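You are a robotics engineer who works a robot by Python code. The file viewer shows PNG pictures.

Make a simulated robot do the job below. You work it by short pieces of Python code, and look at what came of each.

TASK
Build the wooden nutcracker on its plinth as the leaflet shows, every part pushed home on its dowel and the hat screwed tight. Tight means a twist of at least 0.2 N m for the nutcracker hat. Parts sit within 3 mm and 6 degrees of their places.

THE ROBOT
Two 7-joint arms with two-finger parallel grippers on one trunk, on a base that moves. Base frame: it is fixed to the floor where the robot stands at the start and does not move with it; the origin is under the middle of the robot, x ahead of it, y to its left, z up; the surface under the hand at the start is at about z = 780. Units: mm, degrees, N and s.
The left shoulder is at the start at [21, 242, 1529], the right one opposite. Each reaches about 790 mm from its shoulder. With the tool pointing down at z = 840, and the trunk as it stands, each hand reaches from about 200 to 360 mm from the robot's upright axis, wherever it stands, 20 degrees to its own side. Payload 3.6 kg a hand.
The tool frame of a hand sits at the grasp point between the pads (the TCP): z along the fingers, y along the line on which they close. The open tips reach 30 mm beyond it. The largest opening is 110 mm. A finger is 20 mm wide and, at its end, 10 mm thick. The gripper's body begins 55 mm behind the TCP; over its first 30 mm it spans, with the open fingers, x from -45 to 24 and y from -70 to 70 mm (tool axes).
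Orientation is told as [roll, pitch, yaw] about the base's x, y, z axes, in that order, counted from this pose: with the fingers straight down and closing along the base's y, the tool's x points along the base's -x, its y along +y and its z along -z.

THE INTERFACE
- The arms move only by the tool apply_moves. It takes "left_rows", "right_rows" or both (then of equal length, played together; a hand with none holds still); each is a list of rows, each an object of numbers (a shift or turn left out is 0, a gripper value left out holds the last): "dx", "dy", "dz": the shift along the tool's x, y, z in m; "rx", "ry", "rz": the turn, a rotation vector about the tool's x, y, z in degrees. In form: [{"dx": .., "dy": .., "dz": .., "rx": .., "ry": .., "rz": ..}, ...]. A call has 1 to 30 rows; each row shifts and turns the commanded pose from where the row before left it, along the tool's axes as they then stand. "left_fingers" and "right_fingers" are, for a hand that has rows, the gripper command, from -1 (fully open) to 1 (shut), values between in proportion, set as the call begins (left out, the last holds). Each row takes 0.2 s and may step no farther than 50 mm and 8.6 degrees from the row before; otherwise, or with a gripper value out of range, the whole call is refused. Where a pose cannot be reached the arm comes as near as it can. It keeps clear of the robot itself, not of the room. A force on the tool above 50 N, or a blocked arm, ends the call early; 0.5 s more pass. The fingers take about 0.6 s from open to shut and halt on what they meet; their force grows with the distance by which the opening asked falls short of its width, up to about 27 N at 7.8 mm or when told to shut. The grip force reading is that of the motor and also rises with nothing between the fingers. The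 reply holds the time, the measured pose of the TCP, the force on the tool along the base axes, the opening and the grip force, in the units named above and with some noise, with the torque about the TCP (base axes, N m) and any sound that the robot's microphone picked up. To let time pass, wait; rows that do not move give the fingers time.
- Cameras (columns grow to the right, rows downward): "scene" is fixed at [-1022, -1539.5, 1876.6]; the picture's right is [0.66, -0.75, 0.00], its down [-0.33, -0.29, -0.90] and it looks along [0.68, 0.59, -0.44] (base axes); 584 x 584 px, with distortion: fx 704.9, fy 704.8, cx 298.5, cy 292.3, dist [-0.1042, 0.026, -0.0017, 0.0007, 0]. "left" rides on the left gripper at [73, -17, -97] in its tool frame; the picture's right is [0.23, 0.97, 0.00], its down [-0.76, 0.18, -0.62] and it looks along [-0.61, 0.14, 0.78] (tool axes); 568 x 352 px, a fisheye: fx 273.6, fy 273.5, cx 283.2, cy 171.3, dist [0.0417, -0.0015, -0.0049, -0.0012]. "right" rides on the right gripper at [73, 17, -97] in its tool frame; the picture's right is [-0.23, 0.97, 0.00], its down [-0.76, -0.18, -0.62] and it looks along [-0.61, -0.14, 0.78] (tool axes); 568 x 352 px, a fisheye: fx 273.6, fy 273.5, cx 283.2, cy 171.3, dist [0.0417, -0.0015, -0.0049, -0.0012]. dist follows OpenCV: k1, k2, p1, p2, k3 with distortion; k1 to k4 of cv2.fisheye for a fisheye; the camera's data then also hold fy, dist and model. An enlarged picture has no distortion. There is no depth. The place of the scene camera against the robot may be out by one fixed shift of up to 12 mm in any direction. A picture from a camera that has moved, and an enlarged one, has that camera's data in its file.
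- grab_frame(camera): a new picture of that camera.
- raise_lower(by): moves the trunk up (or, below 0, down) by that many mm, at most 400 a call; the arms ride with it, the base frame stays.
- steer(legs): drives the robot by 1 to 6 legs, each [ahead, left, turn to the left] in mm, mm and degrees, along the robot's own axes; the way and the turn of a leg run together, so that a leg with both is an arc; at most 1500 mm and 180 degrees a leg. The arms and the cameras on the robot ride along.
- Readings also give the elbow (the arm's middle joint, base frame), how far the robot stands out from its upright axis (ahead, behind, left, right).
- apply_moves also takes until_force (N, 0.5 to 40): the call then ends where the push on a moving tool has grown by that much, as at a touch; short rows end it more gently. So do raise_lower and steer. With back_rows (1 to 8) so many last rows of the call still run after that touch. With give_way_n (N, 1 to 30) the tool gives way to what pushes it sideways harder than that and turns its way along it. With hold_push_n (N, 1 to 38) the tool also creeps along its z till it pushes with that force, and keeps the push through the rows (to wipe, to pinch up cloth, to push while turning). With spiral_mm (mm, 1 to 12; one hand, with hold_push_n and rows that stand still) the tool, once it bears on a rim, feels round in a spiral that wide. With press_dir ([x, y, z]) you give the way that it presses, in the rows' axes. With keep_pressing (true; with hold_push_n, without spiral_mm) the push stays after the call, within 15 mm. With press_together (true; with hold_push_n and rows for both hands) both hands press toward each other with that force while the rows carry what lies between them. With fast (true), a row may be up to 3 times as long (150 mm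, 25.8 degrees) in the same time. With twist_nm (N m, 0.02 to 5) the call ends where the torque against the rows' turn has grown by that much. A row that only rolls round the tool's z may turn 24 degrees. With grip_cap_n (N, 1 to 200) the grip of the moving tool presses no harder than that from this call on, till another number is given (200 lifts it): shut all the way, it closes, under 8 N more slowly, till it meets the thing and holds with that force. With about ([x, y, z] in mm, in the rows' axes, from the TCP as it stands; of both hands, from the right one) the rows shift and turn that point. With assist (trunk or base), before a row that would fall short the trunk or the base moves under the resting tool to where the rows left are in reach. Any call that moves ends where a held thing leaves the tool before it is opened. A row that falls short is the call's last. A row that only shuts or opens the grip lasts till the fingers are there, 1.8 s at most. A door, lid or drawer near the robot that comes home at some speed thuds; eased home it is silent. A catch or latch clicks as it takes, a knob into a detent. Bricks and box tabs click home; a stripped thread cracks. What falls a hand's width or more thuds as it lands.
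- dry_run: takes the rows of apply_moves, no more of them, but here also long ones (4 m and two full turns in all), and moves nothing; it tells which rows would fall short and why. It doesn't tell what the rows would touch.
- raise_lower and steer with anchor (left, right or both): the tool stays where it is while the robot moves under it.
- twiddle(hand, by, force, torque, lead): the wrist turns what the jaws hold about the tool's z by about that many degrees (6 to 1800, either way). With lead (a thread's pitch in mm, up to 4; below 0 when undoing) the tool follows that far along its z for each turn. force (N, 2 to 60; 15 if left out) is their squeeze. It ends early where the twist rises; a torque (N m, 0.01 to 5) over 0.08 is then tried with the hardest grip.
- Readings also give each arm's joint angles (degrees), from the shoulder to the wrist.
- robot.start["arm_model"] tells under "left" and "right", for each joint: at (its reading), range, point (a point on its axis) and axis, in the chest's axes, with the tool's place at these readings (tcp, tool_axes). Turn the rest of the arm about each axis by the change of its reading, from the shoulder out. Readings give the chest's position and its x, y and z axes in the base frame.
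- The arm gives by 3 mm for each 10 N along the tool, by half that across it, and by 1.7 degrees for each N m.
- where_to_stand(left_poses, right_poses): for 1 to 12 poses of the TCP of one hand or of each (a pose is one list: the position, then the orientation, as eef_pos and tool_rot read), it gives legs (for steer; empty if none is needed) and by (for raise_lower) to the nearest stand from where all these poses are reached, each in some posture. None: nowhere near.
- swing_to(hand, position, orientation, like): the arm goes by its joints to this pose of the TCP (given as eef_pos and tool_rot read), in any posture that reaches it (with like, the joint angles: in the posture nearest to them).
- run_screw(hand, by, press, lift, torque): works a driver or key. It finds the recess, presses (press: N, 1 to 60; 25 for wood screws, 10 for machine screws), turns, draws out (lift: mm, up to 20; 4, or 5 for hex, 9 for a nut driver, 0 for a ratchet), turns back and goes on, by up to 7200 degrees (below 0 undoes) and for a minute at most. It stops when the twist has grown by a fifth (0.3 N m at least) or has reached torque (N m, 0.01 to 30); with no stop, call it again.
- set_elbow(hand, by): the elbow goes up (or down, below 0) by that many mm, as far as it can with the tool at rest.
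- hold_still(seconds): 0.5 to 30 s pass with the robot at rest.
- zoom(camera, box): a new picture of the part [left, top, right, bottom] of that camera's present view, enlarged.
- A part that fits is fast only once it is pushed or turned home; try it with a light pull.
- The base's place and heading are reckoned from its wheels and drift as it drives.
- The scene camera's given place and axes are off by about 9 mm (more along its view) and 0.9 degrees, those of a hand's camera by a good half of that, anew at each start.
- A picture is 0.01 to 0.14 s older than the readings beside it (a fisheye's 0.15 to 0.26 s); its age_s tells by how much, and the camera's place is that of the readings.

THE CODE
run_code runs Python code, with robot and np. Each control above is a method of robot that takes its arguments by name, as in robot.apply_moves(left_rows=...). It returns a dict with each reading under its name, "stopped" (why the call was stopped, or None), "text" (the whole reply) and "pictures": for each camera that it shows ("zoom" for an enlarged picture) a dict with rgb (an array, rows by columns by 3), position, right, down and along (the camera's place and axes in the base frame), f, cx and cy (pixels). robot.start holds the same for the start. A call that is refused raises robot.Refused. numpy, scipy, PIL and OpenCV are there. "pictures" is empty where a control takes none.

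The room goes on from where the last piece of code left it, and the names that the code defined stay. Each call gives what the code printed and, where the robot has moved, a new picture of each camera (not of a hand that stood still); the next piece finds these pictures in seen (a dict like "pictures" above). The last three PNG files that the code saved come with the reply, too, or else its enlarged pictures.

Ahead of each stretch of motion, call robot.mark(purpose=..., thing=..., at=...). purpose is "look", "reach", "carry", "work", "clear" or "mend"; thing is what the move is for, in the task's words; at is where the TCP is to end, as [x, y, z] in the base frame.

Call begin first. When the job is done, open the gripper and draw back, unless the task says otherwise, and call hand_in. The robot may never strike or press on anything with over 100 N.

Request:
begin()

```text
The code runs in /workdir/runs/start0.
time: 0.0
left_eef_pos: [363.4, 340.0, 1114.8]
left_tool_rot: [0.1, -0.1, 0.0]
left_ft_force: [0.2, -0.9, -0.4]
left_ft_torque: [-0.04, -0.02, 0.0]
left_grip_width: 109.9
left_finger_force: 0.1
left_joint angles: [20.3, 52.6, -39.5, 102.7, 85.1, -103.2, 65.9]
left_elbow: [111.9, 479.9, 1344.3]
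right_eef_pos: [359.4, -442.4, 1111.5]
right_tool_rot: [0.0, 0.0, 0.0]
right_ft_force: [0.2, -0.4, 0.1]
right_ft_torque: [0.01, -0.03, 0.03]
right_grip_width: 109.9
right_finger_force: 0.1
right_joint angles: [21.6, 64.6, -42.9, 93.6, 89.8, -87.8, 46.9]
right_elbow: [96.9, -516.5, 1396.9]
trunk travel left (down, up): [-642.0, 121.0]
robot x, y, heading: [-1.8, -2.8, 0.1]
stands out: [420.0, 271.0, 557.0, 586.0]
chest position: [1.7, 0.7, 1528.6]
chest axes: [[1.0, 0.0, -0.0037], [0.0, 1.0, 0.0], [0.0037, 0.0, 1.0]]
at 0 s; pictures: scene, right, left
```

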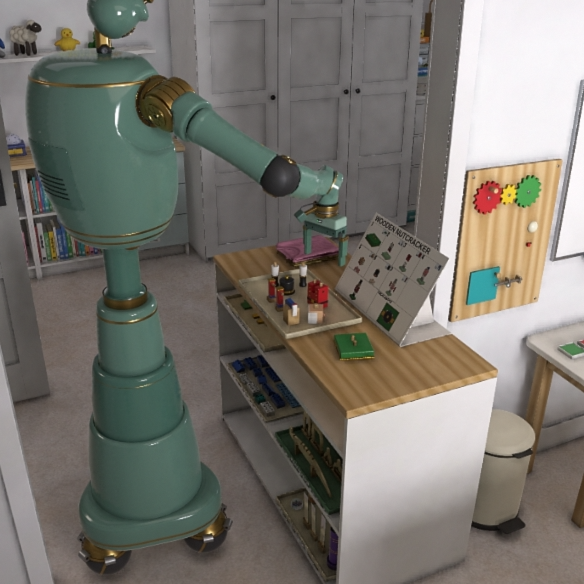

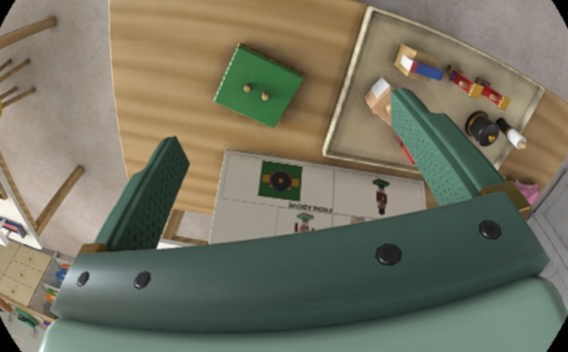

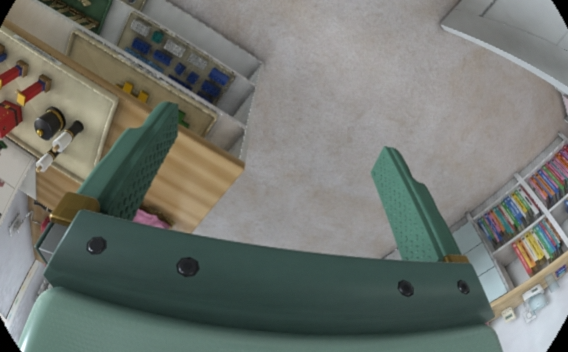

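```python
from PIL import Image
import cv2, json
def save(p,name,scale=1):
    im=Image.fromarray(p['rgb'])
    if scale!=1: im=im.resize((int(im.width*scale),int(im.height*scale)),Image.LANCZOS)
    im.save(name)
print(robot.start.keys())
for k,v in robot.start['pictures'].items():
    print(k,{a:(b if a!='rgb' else b.shape) for a,b in v.items()})
z1=robot.zoom(camera='scene',box=[330,205,460,345])
z2=robot.zoom(camera='scene',box=[240,240,370,345])
print({a:(b if a!='rgb' else b.shape) for a,b in z1['pictures']['zoom'].items()})
print(robot.start['arm_model'])
```

```text
dict_keys(['stopped', 'text', 'time', 'left_eef_pos', 'left_tool_rot', 'left_ft_force', 'left_ft_torque', 'left_grip_width', 'left_finger_force', 'left_joint angles', 'left_elbow', 'right_eef_pos', 'right_tool_rot', 'right_ft_force', 'right_ft_torque', 'right_grip_width', 'right_finger_force', 'right_joint angles', 'right_elbow', 'trunk travel left (down, up)', 'robot x, y, heading', 'stands out', 'chest position', 'chest axes', 'pictures', 'arm_model'])
scene {'position': array([-1022. , -1539.5,  1876.6]), 'right': array([ 0.6585, -0.7526,  0.    ]), 'down': array([-0.3288, -0.2876, -0.8995]), 'along': array([ 0.677 ,  0.5923, -0.4368]), 'f': 704.9, 'cx': 298.5, 'cy': 292.3, 'fy': 704.8, 'dist': array([-0.1042,  0.026 , -0.0017,  0.0007,  0.    ]), 'model': 'radial', 'age_s': 0.126, 'rgb': (584, 584, 3)}
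right {'position': array([ 288.5, -425.4, 1210.4]), 'right': array([ 2.256e-01,  9.742e-01, -8.000e-04]), 'down': array([ 0.7617, -0.1759,  0.6236]), 'along': array([ 0.6073, -0.1413, -0.7817]), 'f': 273.6, 'cx': 283.2, 'cy': 171.3, 'fy': 273.5, 'dist': array([ 0.0417, -0.0015, -0.0049, -0.0012]), 'model': 'fisheye', 'age_s': 0.235, 'rgb': (352, 568, 3)}
left {'position': array([ 291.4,  321.3, 1211.1]), 'right': array([-0.2275,  0.9738,  0.001 ]), 'down': array([0.7617, 0.1774, 0.6232]), 'along': array([ 0.6067,  0.1425, -0.7821]), 'f': 273.6, 'cx': 283.2, 'cy': 171.3, 'fy': 273.5, 'dist': array([ 0.0417, -0.0015, -0.0049, -0.0012]), 'model': 'fisheye', 'age_s': 0.23, 'rgb': (352, 568, 3)}
{'position': array([-1022. , -1539.5,  1876.6]), 'right': array([ 0.6585, -0.7526,  0.    ]), 'down': array([-0.3288, -0.2876, -0.8995]), 'along': array([ 0.677 ,  0.5923, -0.4368]), 'f': 2921.8, 'cx': -110.1, 'cy': 363.7, 'age_s': 0.126, 'rgb': (584, 584, 3)}
{'left': {'at': [20.29, 52.6, -39.51, 102.68, 85.07, -103.2, 65.88], 'range': [[-66.0, 170.0], [-23.0, 147.0], [-147.0, 147.0], [2.0, 144.0], [-164.0, 164.0], [-164.0, 164.0], [-172.0, 172.0]], 'point': [[19.6, 173.7, 0.2], [19.6, 241.8, 0.2], [39.3, 316.1, -53.1], [111.5, 478.4, -183.5], [199.9, 447.7, -208.0], [362.6, 339.7, -223.0], [362.8, 339.7, -278.0]], 'axis': [[0.0, -1.0, 0.0], [0.9378, 0.0, 0.347], [-0.2108, -0.7944, 0.5696], [-0.3839, -0.4686, -0.7956], [-0.8308, 0.5513, 0.0762], [-0.7918, -0.3546, 0.4974], [-0.0034, -0.0002, 1.0]], 'slides': [False, False, False, False, False, False, False], 'tcp': [363.2, 339.7, -413.0], 'tool_axes': [[-1.0, -0.0008, -0.0034], [-0.0008, 1.0, 0.0002], [0.0034, 0.0002, -1.0]]}, 'right': {'at': [21.57, 64.56, -42.89, 93.6, 89.77, -87.79, 46.92], 'range': [[-66.0, 170.0], [-23.0, 147.0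], [-147.0, 147.0], [2.0, 144.0], [-164.0, 164.0], [-164.0, 164.0], [-172.0, 172.0]], 'point': [[19.6, -173.6, 0.3], [19.6, -241.6, 0.3], [34.4, -326.2, -37.1], [95.3, -514.9, -133.2], [184.1, -508.5, -170.8], [359.5, -440.2, -224.9], [359.8, -440.3, -279.9]], 'axis': [[0.0, -1.0, 0.0], [-0.9299, 0.0, -0.3679], [0.1581, -0.903, -0.3994], [0.3895, -0.3147, 0.8656], [0.8956, 0.3486, -0.2763], [0.6353, -0.5913, -0.4967], [0.0038, -0.0017, -1.0]], 'slides': [False, False, False, False, False, False, False], 'tcp': [360.3, -440.6, -414.9], 'tool_axes': [[-1.0, -0.0016, -0.0038], [-0.0016, 1.0, -0.0017], [0.0038, -0.0017, -1.0]]}}
at 0 s; pictures: 002_zoom.png, 003_zoom.png
```

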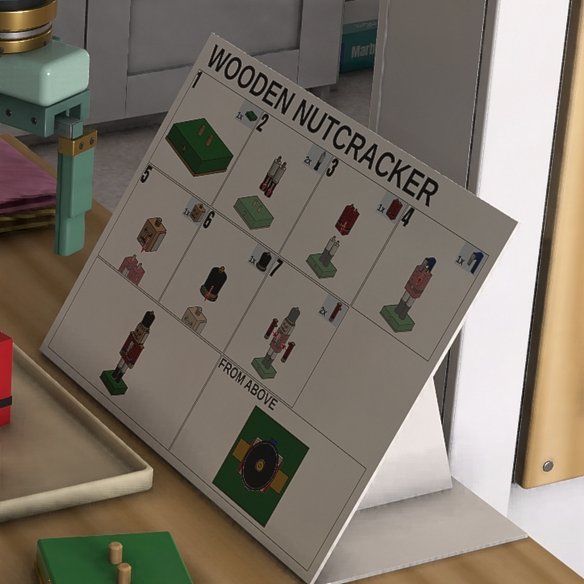

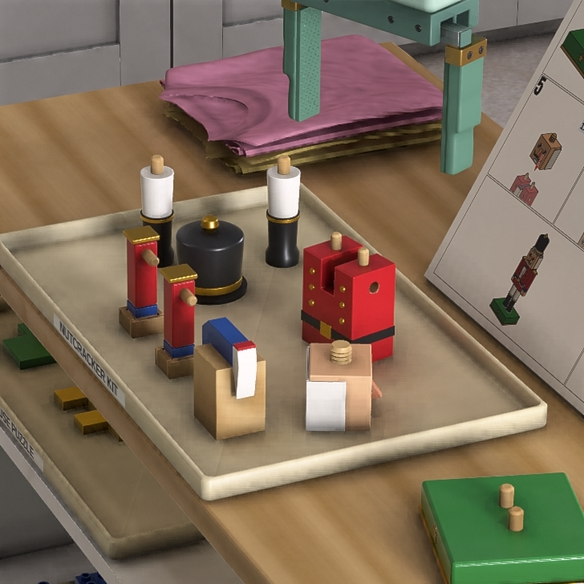

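```python
def zoom(cam,box,name=None):
    p=robot.zoom(camera=cam,box=box)['pictures']['zoom']
    if name: save(p,name)
    return p
ps=[zoom('scene',b) for b in ([355,220,405,270],[390,240,445,295],[345,245,405,305])]
```

```text
at 0 s; pictures: 004_zoom.png, 005_zoom.png, 006_zoom.png
```

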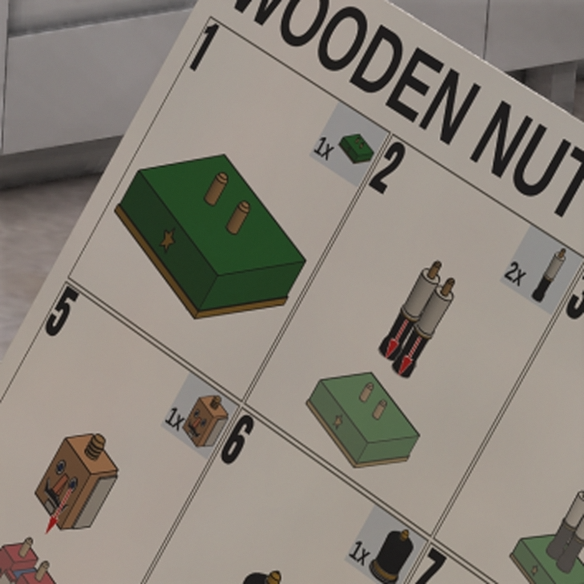

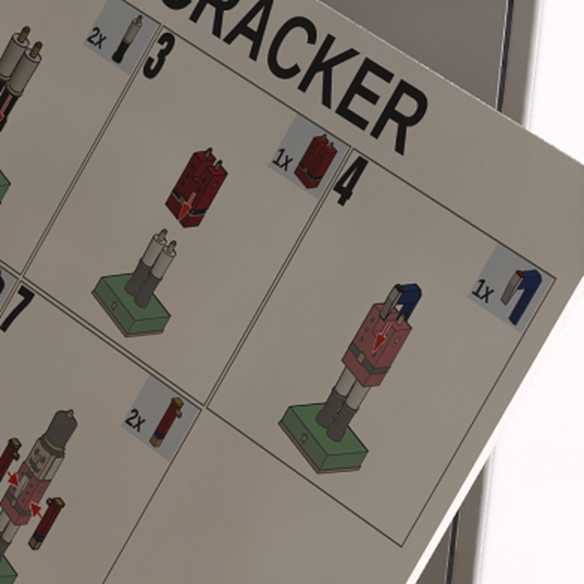

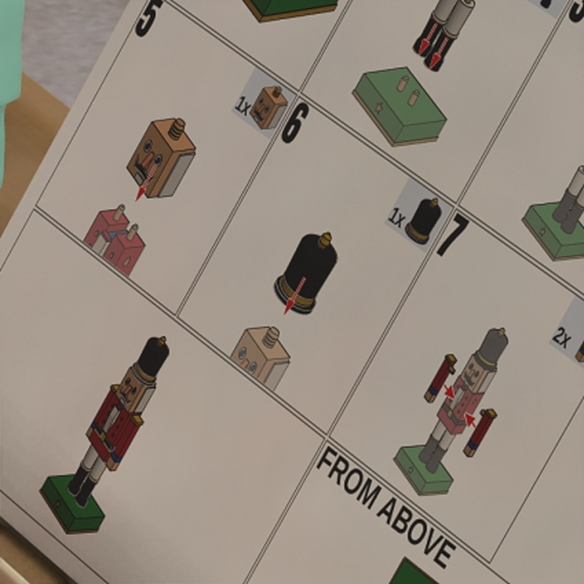

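```python
ps=[zoom('scene',b) for b in ([343,275,378,305],[370,295,405,335],[378,268,408,298])]
```

```text
at 0 s; pictures: 007_zoom.png, 008_zoom.png, 009_zoom.png
```

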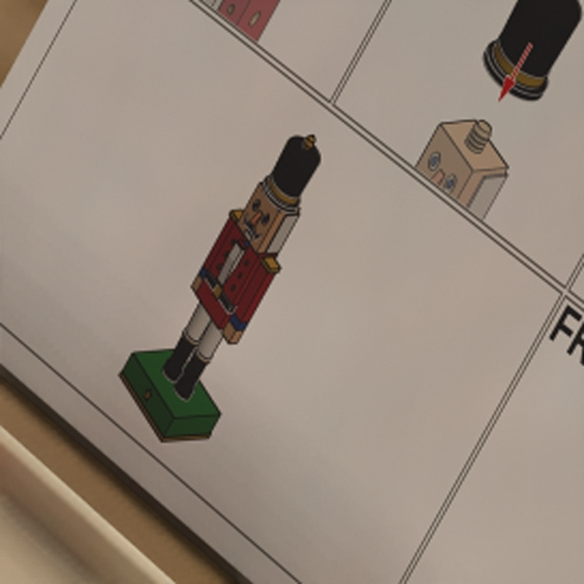

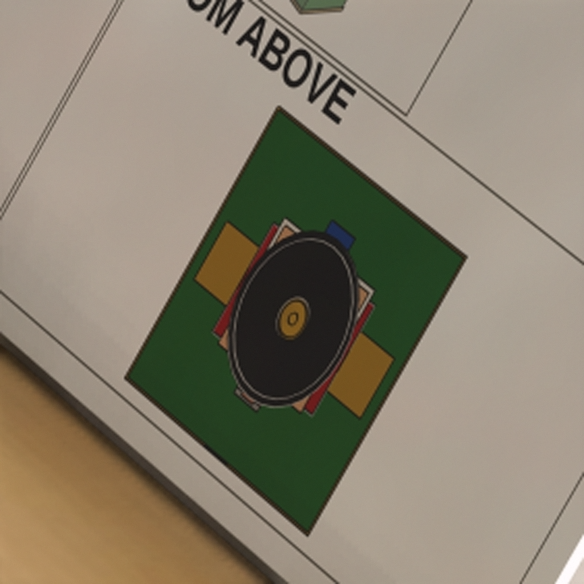

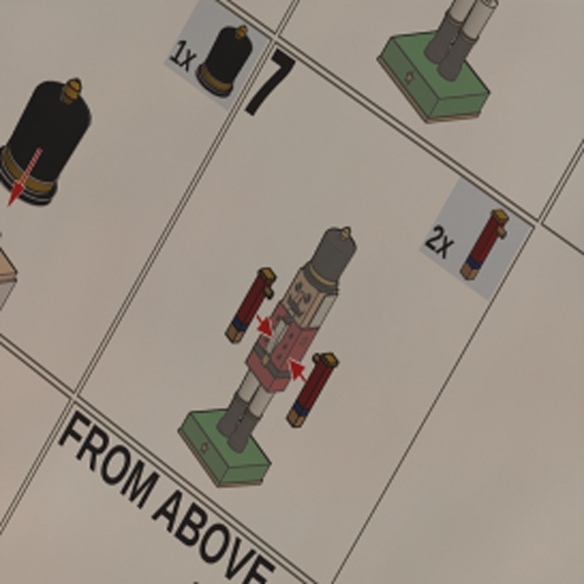

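```python
ZA=zoom('scene',[260,258,315,313]); ZB=zoom('scene',[278,275,333,330]); ZC=zoom('scene',[325,318,385,378])
```

```text
at 0 s; pictures: 010_zoom.png, 011_zoom.png, 012_zoom.png
```

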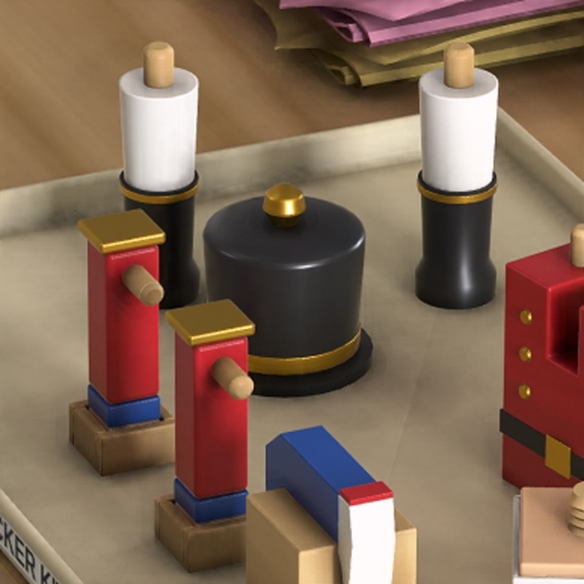

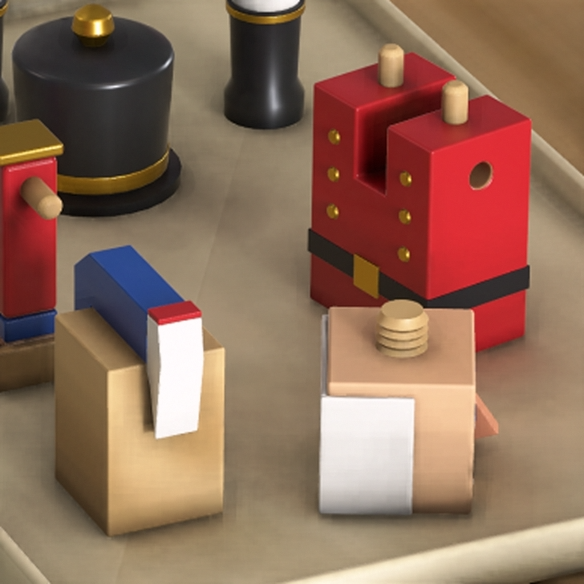

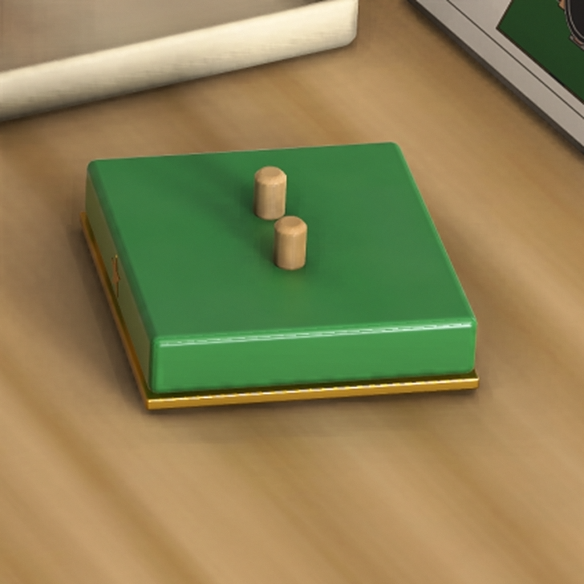

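```python
RA=zoom('right',[205,35,315,135]); RB=zoom('right',[355,30,545,170]); LA=zoom('left',[0,50,110,180])
```

```text
at 0 s; pictures: 013_zoom.png, 014_zoom.png, 015_zoom.png
```

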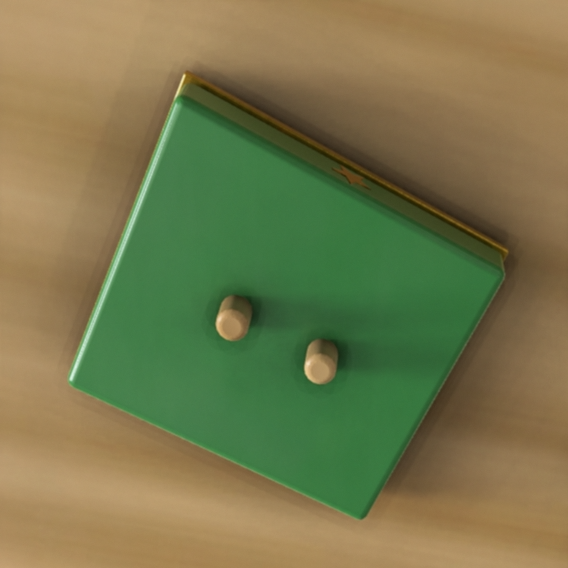

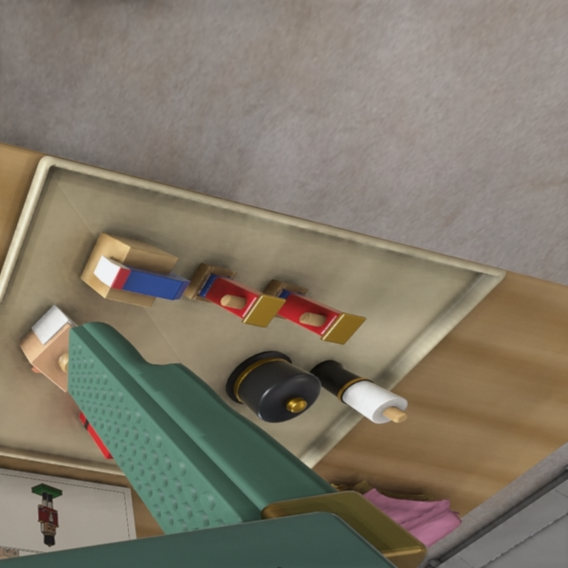

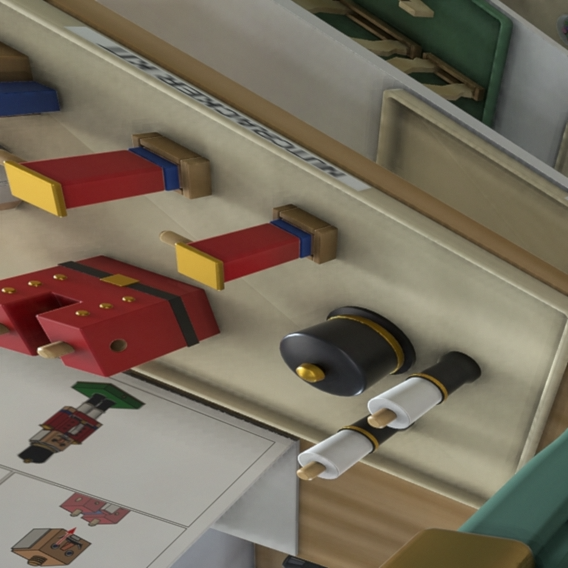

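```python
from scipy.spatial.transform import Rotation as Rot
from scipy.optimize import least_squares
np.set_printoptions(precision=2,suppress=True,linewidth=160)
def ray(p,u,v):
    if p.get('model')=='fisheye':
        K=np.array([[p['f'],0,p['cx']],[0,p['fy'],p['cy']],[0,0,1.]])
        x,y=cv2.fisheye.undistortPoints(np.array([[[u,v]]],float),K,np.array(p['dist']))[0,0]
    elif p.get('model')=='radial':
        K=np.array([[p['f'],0,p['cx']],[0,p['fy'],p['cy']],[0,0,1.]])
        x,y=cv2.undistortPoints(np.array([[[u,v]]],float),K,np.array(p['dist']))[0,0]
    else:
        x=(u-p['cx'])/p['f']; y=(v-p['cy'])/p['f']
    d=x*np.array(p['right'])+y*np.array(p['down'])+np.array(p['along'])
    return np.array(p['position'],float), d/np.linalg.norm(d)
def proj(p,X):
    X=np.atleast_2d(np.array(X,float))-p['position']
    c=np.stack([X@p['right'],X@p['down'],X@p['along']],1)
    if p.get('model')=='fisheye':
        r=np.hypot(c[:,0],c[:,1]); th=np.arctan2(r,c[:,2]); k=p['dist']
        td=th*(1+k[0]*th**2+k[1]*th**4+k[2]*th**6+k[3]*th**8)
        s=td/np.maximum(r,1e-9)
        return np.stack([p['f']*c[:,0]*s+p['cx'],p['fy']*c[:,1]*s+p['cy']],1)
    if p.get('model')=='radial':
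        K=np.array([[p['f'],0,p['cx']],[0,p['fy'],p['cy']],[0,0,1.]])
        return cv2.projectPoints(c,np.zeros(3),np.zeros(3),K,np.array(p['dist']))[0][:,0]
    return np.stack([p['f']*c[:,0]/c[:,2]+p['cx'],p['f']*c[:,1]/c[:,2]+p['cy']],1)
def onz(p,u,v,z):
    o,d=ray(p,u,v); return o+d*(z-o[2])/d[2]
def tri(*obs):
    A=np.zeros((3,3));b=np.zeros(3);rs=[]
    for p,u,v in obs:
        o,d=ray(p,u,v);M=np.eye(3)-np.outer(d,d);A+=M;b+=M@o;rs.append((o,M))
    X=np.linalg.solve(A,b)
    return X,[round(float(np.linalg.norm(M@(X-o))),1) for o,M in rs]
for p in (RA,RB,LA): print({a:(b if a!='rgb' else b.shape) for a,b in p.items()})
print('dowelL',tri((ZC,270,174),(RA,319,370)))
print('dowelR',tri((ZC,290,223),(RA,232,326)))
for a,b in [((88,161),(506,276)),((153,339),(179,96)),((477,319),(68,382)),((398,143),(364,520)),((147,401),(186,72)),((80,214),(509,251))]:
    print(tri((ZC,*a),(RA,*b)))
print('leg1',tri((ZA,158,48),(RB,402,418),(LA,374,421)))
print('leg2',tri((ZA,459,48),(LA,303,473)))
print('hat',tri((ZA,284,190),(RB,298,407),(LA,303,373)))
RC=zoom('right',[385,35,455,95]); RD=zoom('right',[435,55,520,120]); LB=zoom('left',[0,50,60,140])
```

```text
{'position': array([ 288.5, -425.4, 1210.4]), 'right': array([ 0.23,  0.97, -0.  ]), 'down': array([ 0.76, -0.18,  0.62]), 'along': array([ 0.61, -0.14, -0.78]), 'f': 1283.2, 'cx': 406.1, 'cy': 723.9, 'age_s': 0.235, 'rgb': (568, 568, 3)}
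{'position': array([ 288.5, -425.4, 1210.4]), 'right': array([ 0.23,  0.97, -0.  ]), 'down': array([ 0.76, -0.18,  0.62]), 'along': array([ 0.61, -0.14, -0.78]), 'f': 448.8, 'cx': -120.3, 'cy': 470.7, 'age_s': 0.235, 'rgb': (568, 568, 3)}
{'position': array([ 291.4,  321.3, 1211.1]), 'right': array([-0.23,  0.97,  0.  ]), 'down': array([0.76, 0.18, 0.62]), 'along': array([ 0.61,  0.14, -0.78]), 'f': 553.1, 'cx': 965.5, 'cy': 477.3, 'age_s': 0.23, 'rgb': (568, 568, 3)}
dowelL (array([ 425.63, -482.51,  868.35]), [0.2, 0.2])
dowelR (array([ 408.81, -502.78,  866.38]), [0.2, 0.2])
(array([ 413.62, -425.44,  857.48]), [2.1, 2.1])
(array([ 351.39, -499.24,  851.55]), [1.9, 1.9])
(array([ 421.62, -560.61,  849.27]), [1.9, 1.9])
(array([ 484.21, -485.52,  854.3 ]), [2.2, 2.2])
(array([ 349.59, -499.44,  831.41]), [2.1, 2.1])
(array([ 413.53, -423.24,  838.17]), [2.3, 2.3])
leg1 (array([587.04, -28.46, 896.35]), [20.3, 16.3, 7.1])
leg2 (array([648.65, -91.6 , 904.6 ]), [12.0, 12.0])
hat (array([578.31, -91.67, 868.36]), [20.1, 17.0, 7.3])
at 0 s; pictures: 016_zoom.png, 017_zoom.png, 018_zoom.png
```

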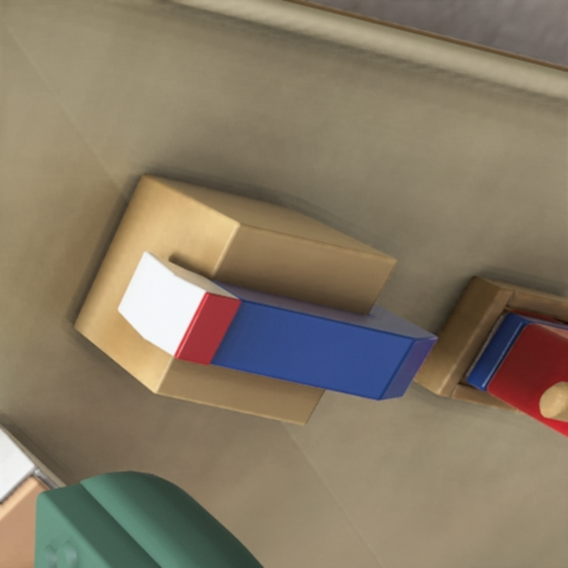

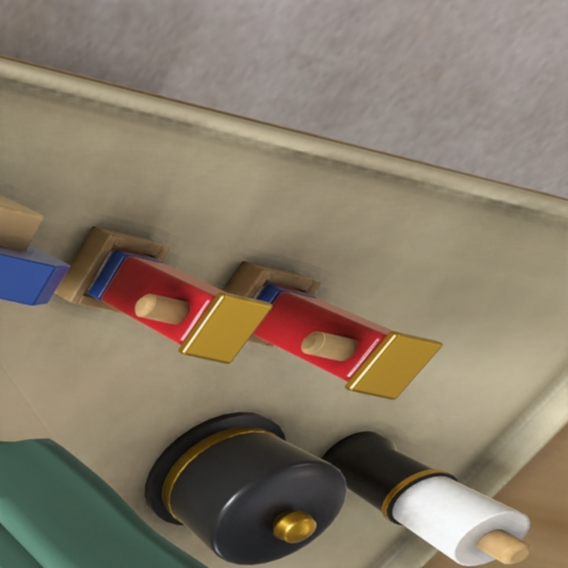

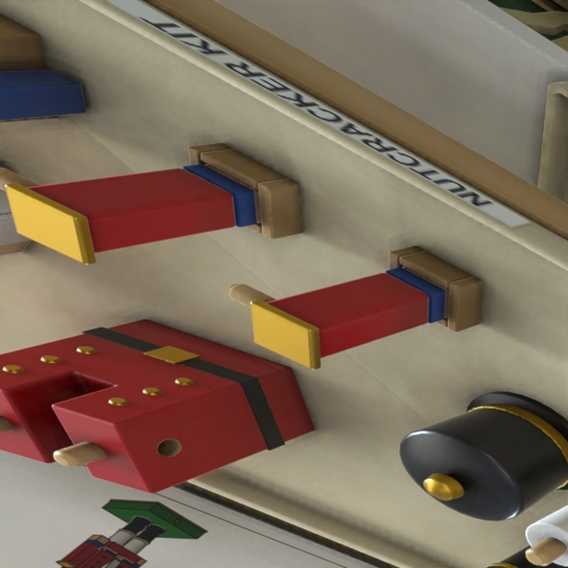

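```python
print('leg1',tri((RD,518,552),(LA,374,421)))
print('hat',tri((RD,300,529),(LB,437,488)))
print('arm1 top',tri((RD,395,366),(LB,285,333)))
print('arm2 top',tri((RD,225,328),(LB,50,222)))
print('arm1 dowel',tri((RD,314,343),(LB,236,291)))
for z in (780,800,805): print(z, onz(RA,319,370,z+37), onz(RA,232,326,z+37), onz(RA,179,96,z+22),onz(RA,506,276,z+22),onz(RA,364,520,z+22),onz(RA,68,382,z+22))
ZG=zoom('scene',[285,165,365,275])
ZT=zoom('scene',[200,230,510,430])
RF=zoom('right',[130,70,460,230])
```

```text
leg1 (array([589.84, -34.72, 881.06]), [2.0, 2.0])
hat (array([582.32, -97.57, 851.41]), [2.1, 2.1])
arm1 top (array([ 499.53, -103.48,  869.19]), [2.0, 2.0])
arm2 top (array([ 471.04, -167.73,  868.24]), [2.3, 2.3])
arm1 dowel (array([ 490.04, -126.18,  858.4 ]), [2.5, 2.5])
780 [ 446.05 -490.96  817.  ] [ 425.89 -513.74  817.  ] [ 361.65 -510.95  802.  ] [ 435.2  -427.06  802.  ] [ 510.54 -492.78  802.  ] [ 437.14 -576.72  802.  ]
800 [ 438.04 -487.62  837.  ] [ 418.91 -509.25  837.  ] [ 358.07 -506.76  822.  ] [ 428.01 -426.98  822.  ] [ 499.67 -489.48  822.  ] [ 429.86 -569.31  822.  ]
805 [ 436.04 -486.79  842.  ] [ 417.16 -508.13  842.  ] [ 357.18 -505.71  827.  ] [ 426.22 -426.96  827.  ] [ 496.95 -488.65  827.  ] [ 428.04 -567.46  827.  ]
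at 0 s; pictures: 019_zoom.png, 020_zoom.png, 021_zoom.png
```

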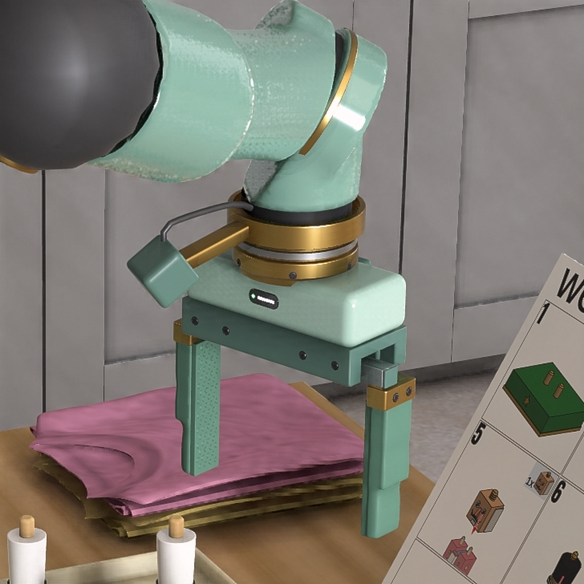

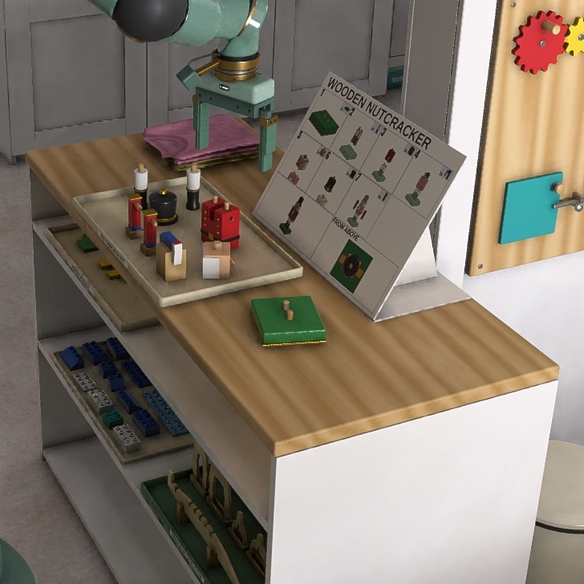

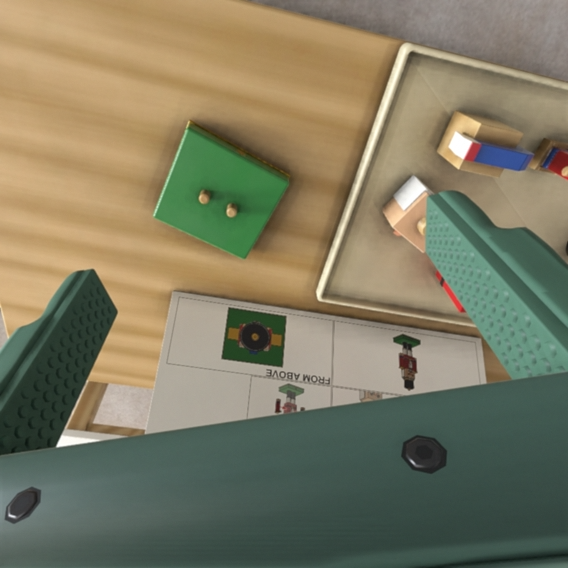

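```python
RT1=zoom('right',[365,70,445,150]); RT2=zoom('right',[130,120,210,200]); LT1=zoom('left',[125,85,205,165])
```

```text
at 0 s; pictures: 022_zoom.png, 023_zoom.png, 024_zoom.png
```

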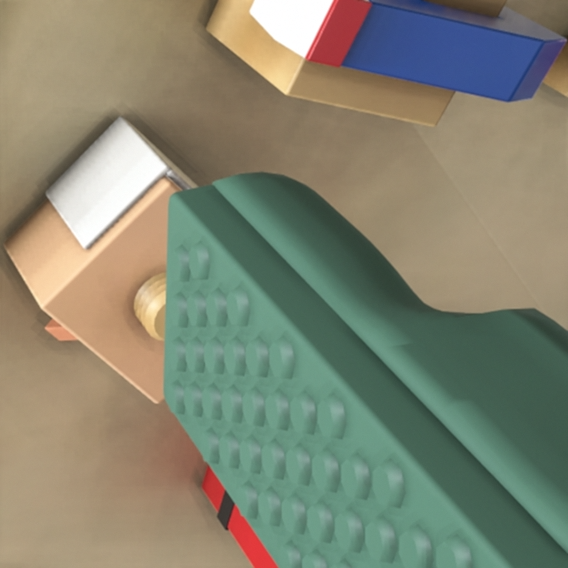

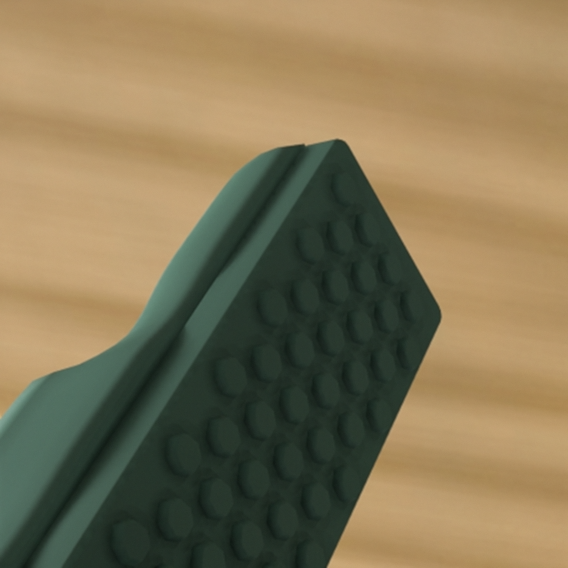

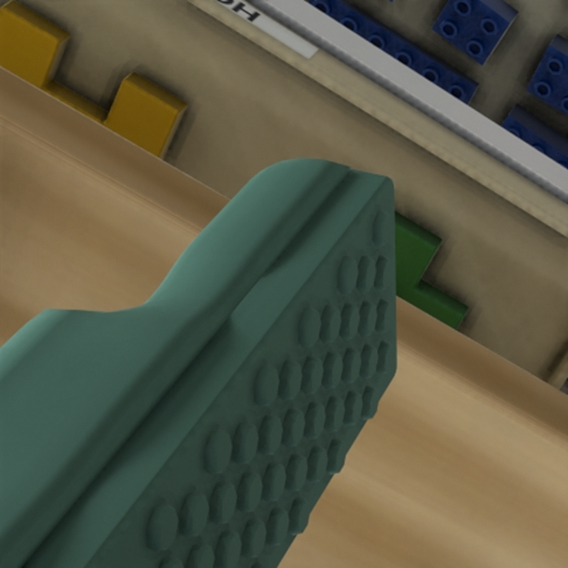

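```python
LT2=zoom('left',[355,130,435,210]); ZD=zoom('scene',[205,235,305,335]); LC=zoom('left',[20,80,260,240])
```

```text
at 0 s; pictures: 025_zoom.png, 026_zoom.png, 027_zoom.png
```

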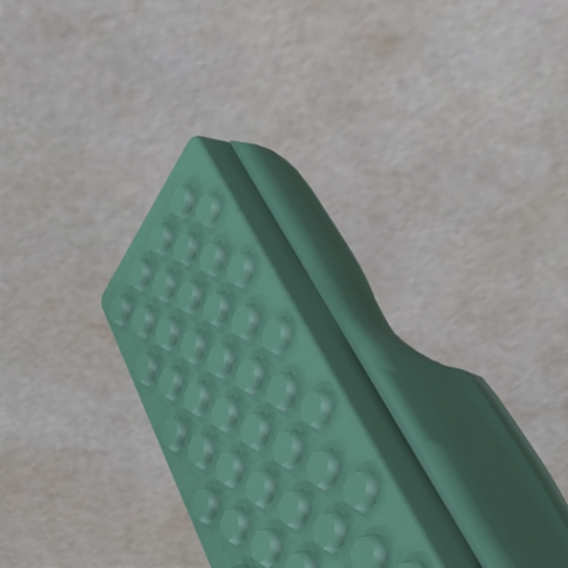

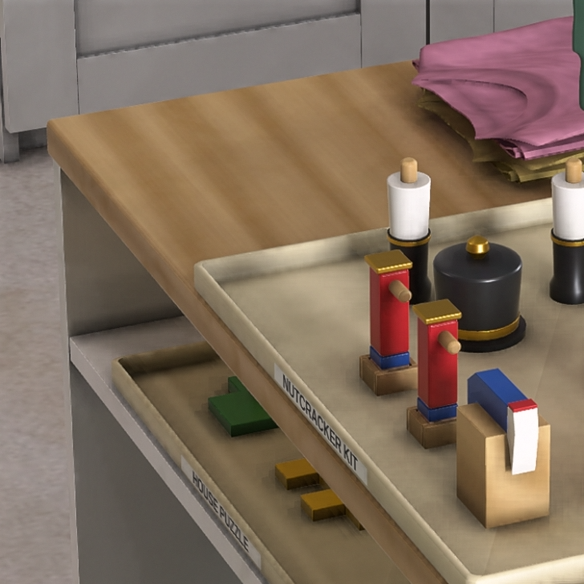

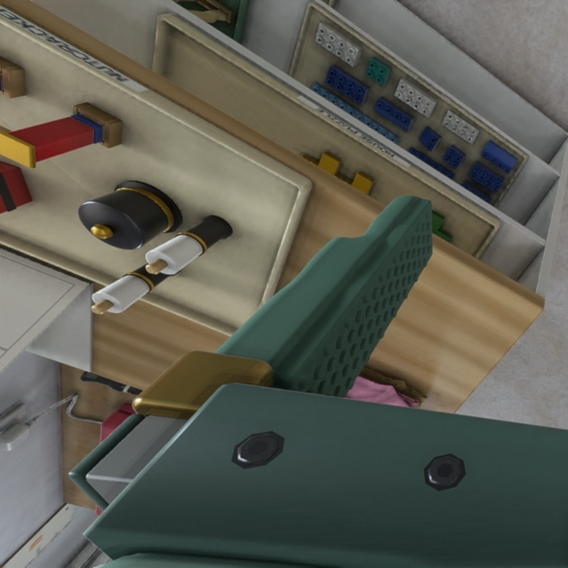

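```python
R0=np.diag([-1.,1,-1])
def toolR(rpy): return Rot.from_euler('xyz',rpy,degrees=True).as_matrix()@R0
def toolrpy(R): return Rot.from_matrix(R@R0.T).as_euler('xyz',degrees=True)
def camR(p):
    M=np.stack([p['right'],p['down'],p['along']],1); u,s,vt=np.linalg.svd(M); return u@vt
CAL={'scene':np.zeros(6),'right':np.zeros(6),'left':np.zeros(6)}
def fix(p,cam,c=None,se2=None):
    c=CAL[cam] if c is None else c
    M=camR(p); q=dict(p)
    pos=np.array(p['position'])+M@c[:3]; M2=M@Rot.from_rotvec(np.radians(c[3:6])).as_matrix()
    if se2 is not None:
        Z=Rot.from_euler('z',se2[2],degrees=True).as_matrix(); pos=Z@pos+np.array([se2[0],se2[1],0]); M2=Z@M2
    q['position']=pos; q['right'],q['down'],q['along']=M2.T
    return q
S=robot.start
def tp(r,h,v): return np.array(r[h+'_eef_pos'])+toolR(r[h+'_tool_rot'])@np.array(v,float)
KNOWN=[('right',RT1,170,194,tp(S,'right',[10,55,30]),.5),('right',RT1,164,400,tp(S,'right',[-10,55,30]),.5),
('right',RT2,342,137,tp(S,'right',[10,-55,30]),.5),('right',RT2,443,317,tp(S,'right',[-10,-55,30]),.5),
('left',LT1,393,177,tp(S,'left',[10,-55,30]),.5),('left',LT1,397,371,tp(S,'left',[-10,-55,30]),.5),
('left',LT2,196,134,tp(S,'left',[10,55,30]),.5),('left',LT2,100,301,tp(S,'left',[-10,55,30]),.5),
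('scene',ZG,193,477,tp(S,'right',[10,55,30]),1),('scene',ZG,219,467,tp(S,'right',[-10,55,30]),1),
('scene',ZG,373,539,tp(S,'right',[10,-65,30]),1),('scene',ZG,398,530,tp(S,'right',[-10,-65,30]),1)]
s,r,l='scene','right','left'
OBS={'dowL':[(s,ZC,270,173),(r,RA,319,370)],'dowR':[(s,ZC,290,222),(r,RA,232,326)],
'pFL':[(s,ZC,88,161),(r,RA,506,276)],'pFR':[(s,ZC,153,339),(r,RA,179,96)],'pBR':[(s,ZC,477,319),(r,RA,68,382)],'pBL':[(s,ZC,398,143),(r,RA,364,520)],
'gFR':[(s,ZC,147,401),(r,RA,186,72)],'gFL':[(s,ZC,80,214),(r,RA,509,251)],
'leg1':[(s,ZA,158,46),(r,RD,519,553),(l,LA,373,422)],'leg2':[(s,ZA,459,46),(l,LA,302,474)],
'hat':[(s,ZA,284,190),(r,RD,301,529),(l,LB,436,488)],
'a1top':[(s,ZA,122,228),(r,RD,395,366),(l,LB,282,334)],'a2top':[(s,ZA,211,318),(r,RD,225,328),(l,LB,47,223)],
'a1dow':[(s,ZA,152,293),(r,RD,313,343),(l,LB,235,291)],'a2dow':[(s,ZA,242,387),(r,RD,144,307)],
'j1':[(s,ZB,158,322),(r,RC,207,292)],'j2':[(s,ZB,202,314),(r,RC,175,357)],'j3':[(s,ZB,156,438),(r,RC,146,252)],'j4':[(s,ZB,198,431),(r,RC,118,309)],
'j5':[(s,ZB,89,253),(r,RC,416,338)],'j6':[(s,ZB,131,245),(r,RC,384,399)],
'b1':[(s,ZB,108,535),(r,RC,143,176)],'b2':[(s,ZB,223,513),(r,RC,75,327)],'b3':[(s,ZB,225,349),(r,RC,156,393)],'b4':[(s,ZB,55,315),(r,RC,396,259)],
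'bodyDL':[(s,ZB,391,48),(l,LB,59,457)],
'btn1':[(s,ZB,334,136),(l,LB,117,402)],'btn3':[(s,ZB,333,212),(l,LB,184,381)],'btn4':[(s,ZB,406,179),(l,LB,12,370)],'btn6':[(s,ZB,404,255),(l,LB,86,350)],
'tcorner':[(s,ZD,47,121),(l,LC,545,307)],
'trayFL':[(s,ZD,198,264),(l,LC,307,183),(r,RB,501,273)],
'trayFR':[(s,ZT,162,299),(r,RB,47,160)],'trayBR':[(s,ZT,300,268),(r,RF,320,297)],
'leafBR':[(s,ZT,374,319),(r,RF,172,292)],
'h1':[(s,ZB,321,513),(r,RT1,120,117)],'h2':[(s,ZB,472,514),(r,RT1,5,247)],'h3':[(s,ZB,475,385),(r,RT1,47,312)],'h4':[(s,ZB,474,309),(r,RT1,158,403)],'nose':[(s,ZB,499,427),(r,RT1,46,328)],
}
def rres(p,u,v,X):
    o,d=ray(p,u,v); w=X-o; e=w-d*(w@d); M=camR(p); return np.array([e@M[:,0],e@M[:,1],e@M[:,2]])
def solveBA():
    names=list(OBS)
    X0=np.array([tri(*[(fix(p,c),u,v) for c,p,u,v in OBS[n]])[0] for n in names])
    def f(x):
        C={'scene':x[:6],'right':x[6:12],'left':x[12:18]}; X=x[18:].reshape(-1,3); out=[]; cache={}
        def g(p,c):
            if id(p) not in cache: cache[id(p)]=fix(p,c,C[c])
            return cache[id(p)]
        for n,Xi in zip(names,X):
            for c,p,u,v in OBS[n]: out.append(rres(g(p,c),u,v,Xi)/0.7)
        for c,p,u,v,Xk,sg in KNOWN: out.append(rres(g(p,c),u,v,Xk)/sg)
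        out+= [C['scene'][:3]/10,C['scene'][3:]/0.7,C['right'][:3]/3,C['right'][3:]/0.4,C['left'][:3]/3,C['left'][3:]/0.4]
        return np.concatenate(out)
    x0=np.concatenate([CAL['scene'],CAL['right'],CAL['left'],X0.ravel()])
    so=least_squares(f,x0,loss='soft_l1',max_nfev=15)
    CAL['scene'],CAL['right'],CAL['left']=so.x[:6],so.x[6:12],so.x[12:18]
    return dict(zip(names,so.x[18:].reshape(-1,3)))
import time; t=time.time()
P=solveBA(); print(time.time()-t, CAL)
for n in P: print(n,P[n],[round(float(np.linalg.norm(rres(fix(p,c),u,v,P[n]))),1) for c,p,u,v in OBS[n]])
print([round(float(np.linalg.norm(rres(fix(p,c),u,v,X))),1) for c,p,u,v,X,sg in KNOWN])
```

```text
9.962808847427368 {'scene': array([ 0.05, -0.14,  0.26, -0.06,  0.06, -0.39]), 'right': array([-0.72,  0.13, -0.97,  0.28,  0.99, -0.14]), 'left': array([ 0.49, -0.46, -0.24,  0.02, -0.33, -0.84])}
dowL [ 425.53 -482.48  868.5 ] [3.4, 5.6]
dowR [ 408.74 -502.73  866.51] [3.5, 5.4]
pFL [ 413.63 -425.41  857.31] [2.2, 4.1]
pFR [ 351.44 -499.23  851.38] [2.3, 3.5]
pBR [ 421.67 -560.52  849.19] [5.1, 7.0]
pBL [ 484.22 -485.44  854.22] [5.1, 7.9]
gFR [ 349.66 -499.44  831.24] [2.2, 3.6]
gFL [ 413.54 -423.21  838.  ] [2.2, 4.2]
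leg1 [586.77 -28.43 896.8 ] [17.2, 11.3, 0.9]
leg2 [648.84 -91.55 905.33] [11.0, 4.5]
hat [578.38 -90.68 867.88] [17.1, 11.6, 2.3]
a1top [497.45 -96.5  885.12] [16.4, 12.1, 2.5]
a2top [ 469.18 -160.15  884.64] [16.5, 12.6, 4.1]
a1dow [ 487.71 -118.76  873.94] [15.9, 12.2, 3.5]
a2dow [ 427.37 -219.55  914.31] [7.3, 3.2]
j1 [ 389.76 -292.05  917.11] [5.2, 2.5]
j2 [ 400.49 -298.02  918.07] [4.5, 2.1]
j3 [ 392.97 -288.09  877.53] [4.9, 2.2]
j4 [ 403.34 -293.94  878.15] [4.3, 1.9]
j5 [ 406.73 -251.88  918.35] [6.2, 2.7]
j6 [ 417.09 -257.56  919.52] [5.4, 2.0]
b1 [ 387.28 -275.67  843.45] [5.5, 2.4]
b2 [ 417.   -291.24  845.22] [4.0, 2.1]
b3 [ 414.04 -294.3   900.71] [4.1, 1.9]
b4 [ 397.67 -247.37  900.01] [6.6, 3.1]
bodyDL [ 577.23 -204.11  901.66] [10.2, 1.9]
btn1 [ 559.39 -196.83  877.15] [9.3, 1.4]
btn3 [ 559.25 -196.77  851.6 ] [9.2, 1.5]
btn4 [ 552.82 -231.54  876.26] [9.1, 1.4]
btn6 [ 552.53 -231.34  850.88] [9.0, 1.7]
tcorner [603.5  320.8  834.19] [9.0, 8.0]
trayFL [512.4   76.54 821.64] [17.8, 2.1, 12.6]
trayFR [ 332.66 -316.89  849.7 ] [4.8, 2.5]
trayBR [ 547.41 -417.41  854.91] [5.1, 8.9]
leafBR [ 520.79 -582.21  831.22] [6.6, 9.7]
h1 [ 433.2  -312.78  846.91] [3.1, 2.7]
h2 [ 462.18 -342.81  845.82] [2.3, 4.3]
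h3 [ 460.2  -343.87  888.94] [2.2, 4.3]
h4 [ 487.18 -320.42  895.11] [2.3, 5.1]
nose [ 476.75 -339.08  866.98] [2.3, 5.1]
[7.1, 7.2, 2.9, 2.6, 6.0, 5.7, 3.0, 2.9, 37.5, 36.8, 37.5, 36.0]
at 0 s; pictures: none, as the robot has not moved
```

```python
def prep(p,u,v):
    o,d=ray(p,u,v); M=camR(p); Mg=np.stack([p['right'],p['down'],p['along']],1); dc=np.linalg.solve(Mg,d); return o,M,dc/np.linalg.norm(dc)
def solveBA(OBS,KNOWN,extra=None,verbose=True):
    names=list(OBS); ci={'scene':0,'right':1,'left':2}
    X0=np.array([tri(*[(fix(p,c),u,v) for c,p,u,v in OBS[n]])[0] for n in names])
    rows=[(ci[c],i)+prep(p,u,v) for i,n in enumerate(names) for c,p,u,v in OBS[n]]+[(ci[c],len(names)+i)+prep(p,u,v) for i,(c,p,u,v,X,sg) in enumerate(KNOWN)]
    C=np.array([a[0] for a in rows]);I=np.array([a[1] for a in rows]);O=np.array([a[2] for a in rows]);M=np.array([a[3] for a in rows]);D=np.array([a[4] for a in rows])
    XK=np.array([k[4] for k in KNOWN]); sg=np.concatenate([np.full(len(rows)-len(KNOWN),.7),[k[5] for k in KNOWN]])
    def res(x):
        c=x[:18].reshape(3,6); X=np.vstack([x[18:].reshape(-1,3),XK])
        dR=Rot.from_rotvec(np.radians(c[:,3:])).as_matrix()
        o=O+np.einsum('nij,nj->ni',M,c[C,:3]); d=np.einsum('nij,nj->ni',M,np.einsum('nij,nj->ni',dR[C],D))
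        w=X[I]-o; return w-d*np.sum(w*d,1)[:,None]
    def f(x):
        c=x[:18].reshape(3,6)
        return np.concatenate([(res(x)/sg[:,None]).ravel(),c[0,:3]/10,c[0,3:]/.7,c[1,:3]/3,c[1,3:]/.4,c[2,:3]/3,c[2,3:]/.4]+([extra(dict(zip(names,x[18:].reshape(-1,3))))] if extra else []))
    x0=np.concatenate([CAL['scene'],CAL['right'],CAL['left'],X0.ravel()])
    so=least_squares(f,x0,method='lm')
    CAL['scene'],CAL['right'],CAL['left']=so.x[:6],so.x[6:12],so.x[12:18]
    P=dict(zip(names,so.x[18:].reshape(-1,3))); e=np.linalg.norm(res(so.x),axis=1)
    if verbose:
        print(CAL)
        for i,n in enumerate(names): print(n,P[n],e[I==i])
        print(e[len(e)-len(KNOWN):])
    return P
P=solveBA(OBS,KNOWN)
```

```text
{'scene': array([ 11.08,  11.29, -16.66,  -0.78,   0.08,  -0.56]), 'right': array([-0.33, -2.  , 11.34,  0.06,  0.12, -0.02]), 'left': array([ 1.48, -3.88,  4.09,  0.1 ,  0.22,  0.19])}
dowL [ 446.96 -489.86  817.12] [0.09 0.09]
dowR [ 427.53 -512.19  817.01] [0.06 0.06]
pFL [ 436.49 -427.5   801.57] [0.31 0.31]
pFR [ 364.86 -509.44  802.91] [0.04 0.04]
pBR [ 439.1  -573.89  802.4 ] [0.71 0.71]
pBL [ 510.86 -491.98  801.09] [0.32 0.32]
gFR [ 362.87 -509.6   782.14] [0.1 0.1]
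gFL [ 436.04 -425.27  781.63] [0.15 0.15]
leg1 [592.85 -36.01 870.94] [0.6  0.33 0.66]
leg2 [ 658.57 -108.81  870.67] [0.01 0.01]
hat [584.66 -98.7  841.32] [0.15 0.19 0.07]
a1top [ 501.8  -105.39  859.42] [0.22 0.22 0.02]
a2top [ 473.18 -169.5   859.08] [0.64 0.34 0.36]
a1dow [ 492.08 -127.73  847.89] [0.39 0.1  0.31]
a2dow [ 464.08 -191.45  846.91] [0.28 0.28]
j1 [ 417.38 -276.71  855.81] [0.24 0.24]
j2 [ 430.34 -282.26  855.42] [0.1 0.1]
j3 [ 419.15 -274.48  815.65] [0.11 0.11]
j4 [ 431.34 -280.1   815.18] [0.02 0.02]
j5 [ 438.66 -229.81  854.19] [0. 0.]
j6 [ 451.73 -234.43  853.6 ] [0.36 0.36]
b1 [ 411.36 -262.89  781.62] [0.37 0.37]
b2 [ 445.82 -277.79  780.54] [0.08 0.08]
b3 [ 445.64 -277.97  836.28] [0.04 0.04]
b4 [ 426.32 -227.61  837.26] [0.19 0.19]
bodyDL [ 582.98 -225.24  869.14] [0.29 0.29]
btn1 [ 564.88 -218.39  843.5 ] [0.3 0.3]
btn3 [ 564.94 -218.45  816.9 ] [0.21 0.21]
btn4 [ 557.61 -253.84  843.29] [0.36 0.36]
btn6 [ 557.49 -253.76  816.88] [0.23 0.23]
tcorner [631.28 327.48 775.38] [0.57 0.57]
trayFL [518.66  71.44 791.52] [2.05 2.24 0.2 ]
trayFR [ 348.45 -311.52  794.36] [0.32 0.32]
trayBR [ 586.08 -415.26  794.16] [0.28 0.28]
leafBR [ 544.6  -595.38  783.69] [0.05 0.05]
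h1 [ 464.17 -300.77  781.62] [0.12 0.12]
h2 [ 496.18 -333.14  780.27] [0.26 0.26]
h3 [ 496.9  -332.25  823.53] [0.21 0.21]
h4 [ 532.06 -302.37  824.81] [0.07 0.07]
nose [ 514.97 -326.96  800.03] [0.16 0.16]
[0.28 0.57 0.47 0.34 0.28 0.56 0.53 0.11 1.   0.65 0.92 0.77]
at 0 s; pictures: none, as the robot has not moved
```

```python
sc=fix(S['pictures']['scene'],'scene')
nn=np.array([np.cos(np.radians(-24)),np.sin(np.radians(-24)),0]); tt=np.array([-nn[1],nn[0],0])
def nt(X): return np.array([X@nn,X@tt,X[2]])
zt=fix(ZT,'scene')
for nme,uv in dict(FL=(27,151),FR=(274,444),BR=(559,366),leafBL=(252,216),leafBR=(374,319),foot=(470,298)).items(): print(nme,nt(onz(zt,*uv,779)))
for nme,uv in dict(w1=(105,572),w2=(208,550),cabFL=(223,432),bin=(495,530),door=(49,395),white=(66,583)).items(): print(nme,onz(sc,*uv,0),nt(onz(sc,*uv,0)))
# leaflet top corners: same t as the bottom corners
def ont(p,u,v,t):
    o,d=ray(p,u,v); return o+d*(t-o@tt)/(d@tt)
print(nt(ont(zt,466,156,nt(onz(zt,374,319,779))[1])), nt(ont(zt,331,71,nt(onz(zt,252,216,779))[1])))
for uv in [(0,385),(30,480),(65,583)]:
    o,d=ray(sc,*uv); print(uv,[ (o+d*k).round() for k in (500,1000,1500,2000)])
AM=S['arm_model']
def fk(h,q,full=False):
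    m=AM[h]; R=np.eye(3); t=np.zeros(3); pts=[];axs=[]
    for i in range(7):
        a=np.array(m['axis'][i]);a=a/np.linalg.norm(a);p=np.array(m['point'][i])
        pts.append(R@p+t); axs.append(R@a)
        Ri=Rot.from_rotvec(a*np.radians(q[i]-m['at'][i])).as_matrix()
        t=t+R@(p-Ri@p); R=R@Ri
    X=R@np.array(m['tcp'])+t; T=R@np.array(m['tool_axes']).T
    return (X,T,np.array(pts),np.array(axs)) if full else (X,T)
for k in P: 
    if k in('dowL','dowR','leg1','leg2','hat','a1top','a2top','j1','j5','bodyDL','h1','h3','trayFL','trayFR','trayBR','tcorner'): print(k,nt(P[k]))
ZW=zoom('scene',[0,330,254,584])
```

```text
FL [445.61 550.56 779.  ]
FR [ 437.02 -547.7   779.  ]
BR [ 929.3  -549.14  779.  ]
leafBL [734.47  96.05 779.  ]
leafBR [ 744.24 -315.81  779.  ]
foot [ 927.49 -322.32  779.  ]
w1 [-221.75  -10.59   -0.  ] [-198.27  -99.87   -0.  ]
w2 [  79.89 -190.72    0.  ] [ 150.56 -141.74    0.  ]
cabFL [568.68 251.06   0.  ] [417.39 460.66   0.  ]
bin [ 826.   -892.14   -0.  ] [1117.46 -479.04   -0.  ]
door [ 207.85 1040.81    0.  ] [-233.46 1035.37    0.  ]
white [-338.61   44.47    0.  ] [-327.42  -97.09    0.  ]
[ 890.59 -315.81 1041.53] [ 886.72   96.05 1044.11]
(0, 385) [array([ -874., -1164.,  1613.]), array([-718., -767., 1351.]), array([-562., -371., 1090.]), array([-405.,   26.,  829.])]
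(30, 480) [array([ -883., -1201.,  1559.]), array([-736., -841., 1245.]), array([-590., -481.,  930.]), array([-443., -121.,  616.])]
(65, 583) [array([ -895., -1247.,  1508.]), array([-761., -934., 1143.]), array([-627., -620.,  777.]), array([-492., -306.,  412.])]
dowL [ 607.56 -265.71  817.12]
dowR [ 598.89 -294.01  817.01]
leg1 [556.24 208.24 870.94]
leg2 [645.89 168.46 870.67]
hat [574.26 147.64 841.32]
a1top [501.28 107.82 859.42]
a2top [501.22  37.61 859.08]
j1 [493.85 -83.02 855.81]
j5 [494.21 -31.52 854.19]
bodyDL [624.19  31.35 869.14]
tcorner [443.51 555.93 775.38]
trayFL [444.76 276.22 791.52]
trayFR [ 445.03 -142.86  794.36]
trayBR [ 704.31 -140.98  794.16]
h1 [546.37 -85.97 781.62]
h3 [ 589.08 -101.42  823.53]
at 0 s; pictures: 028_zoom.png
```

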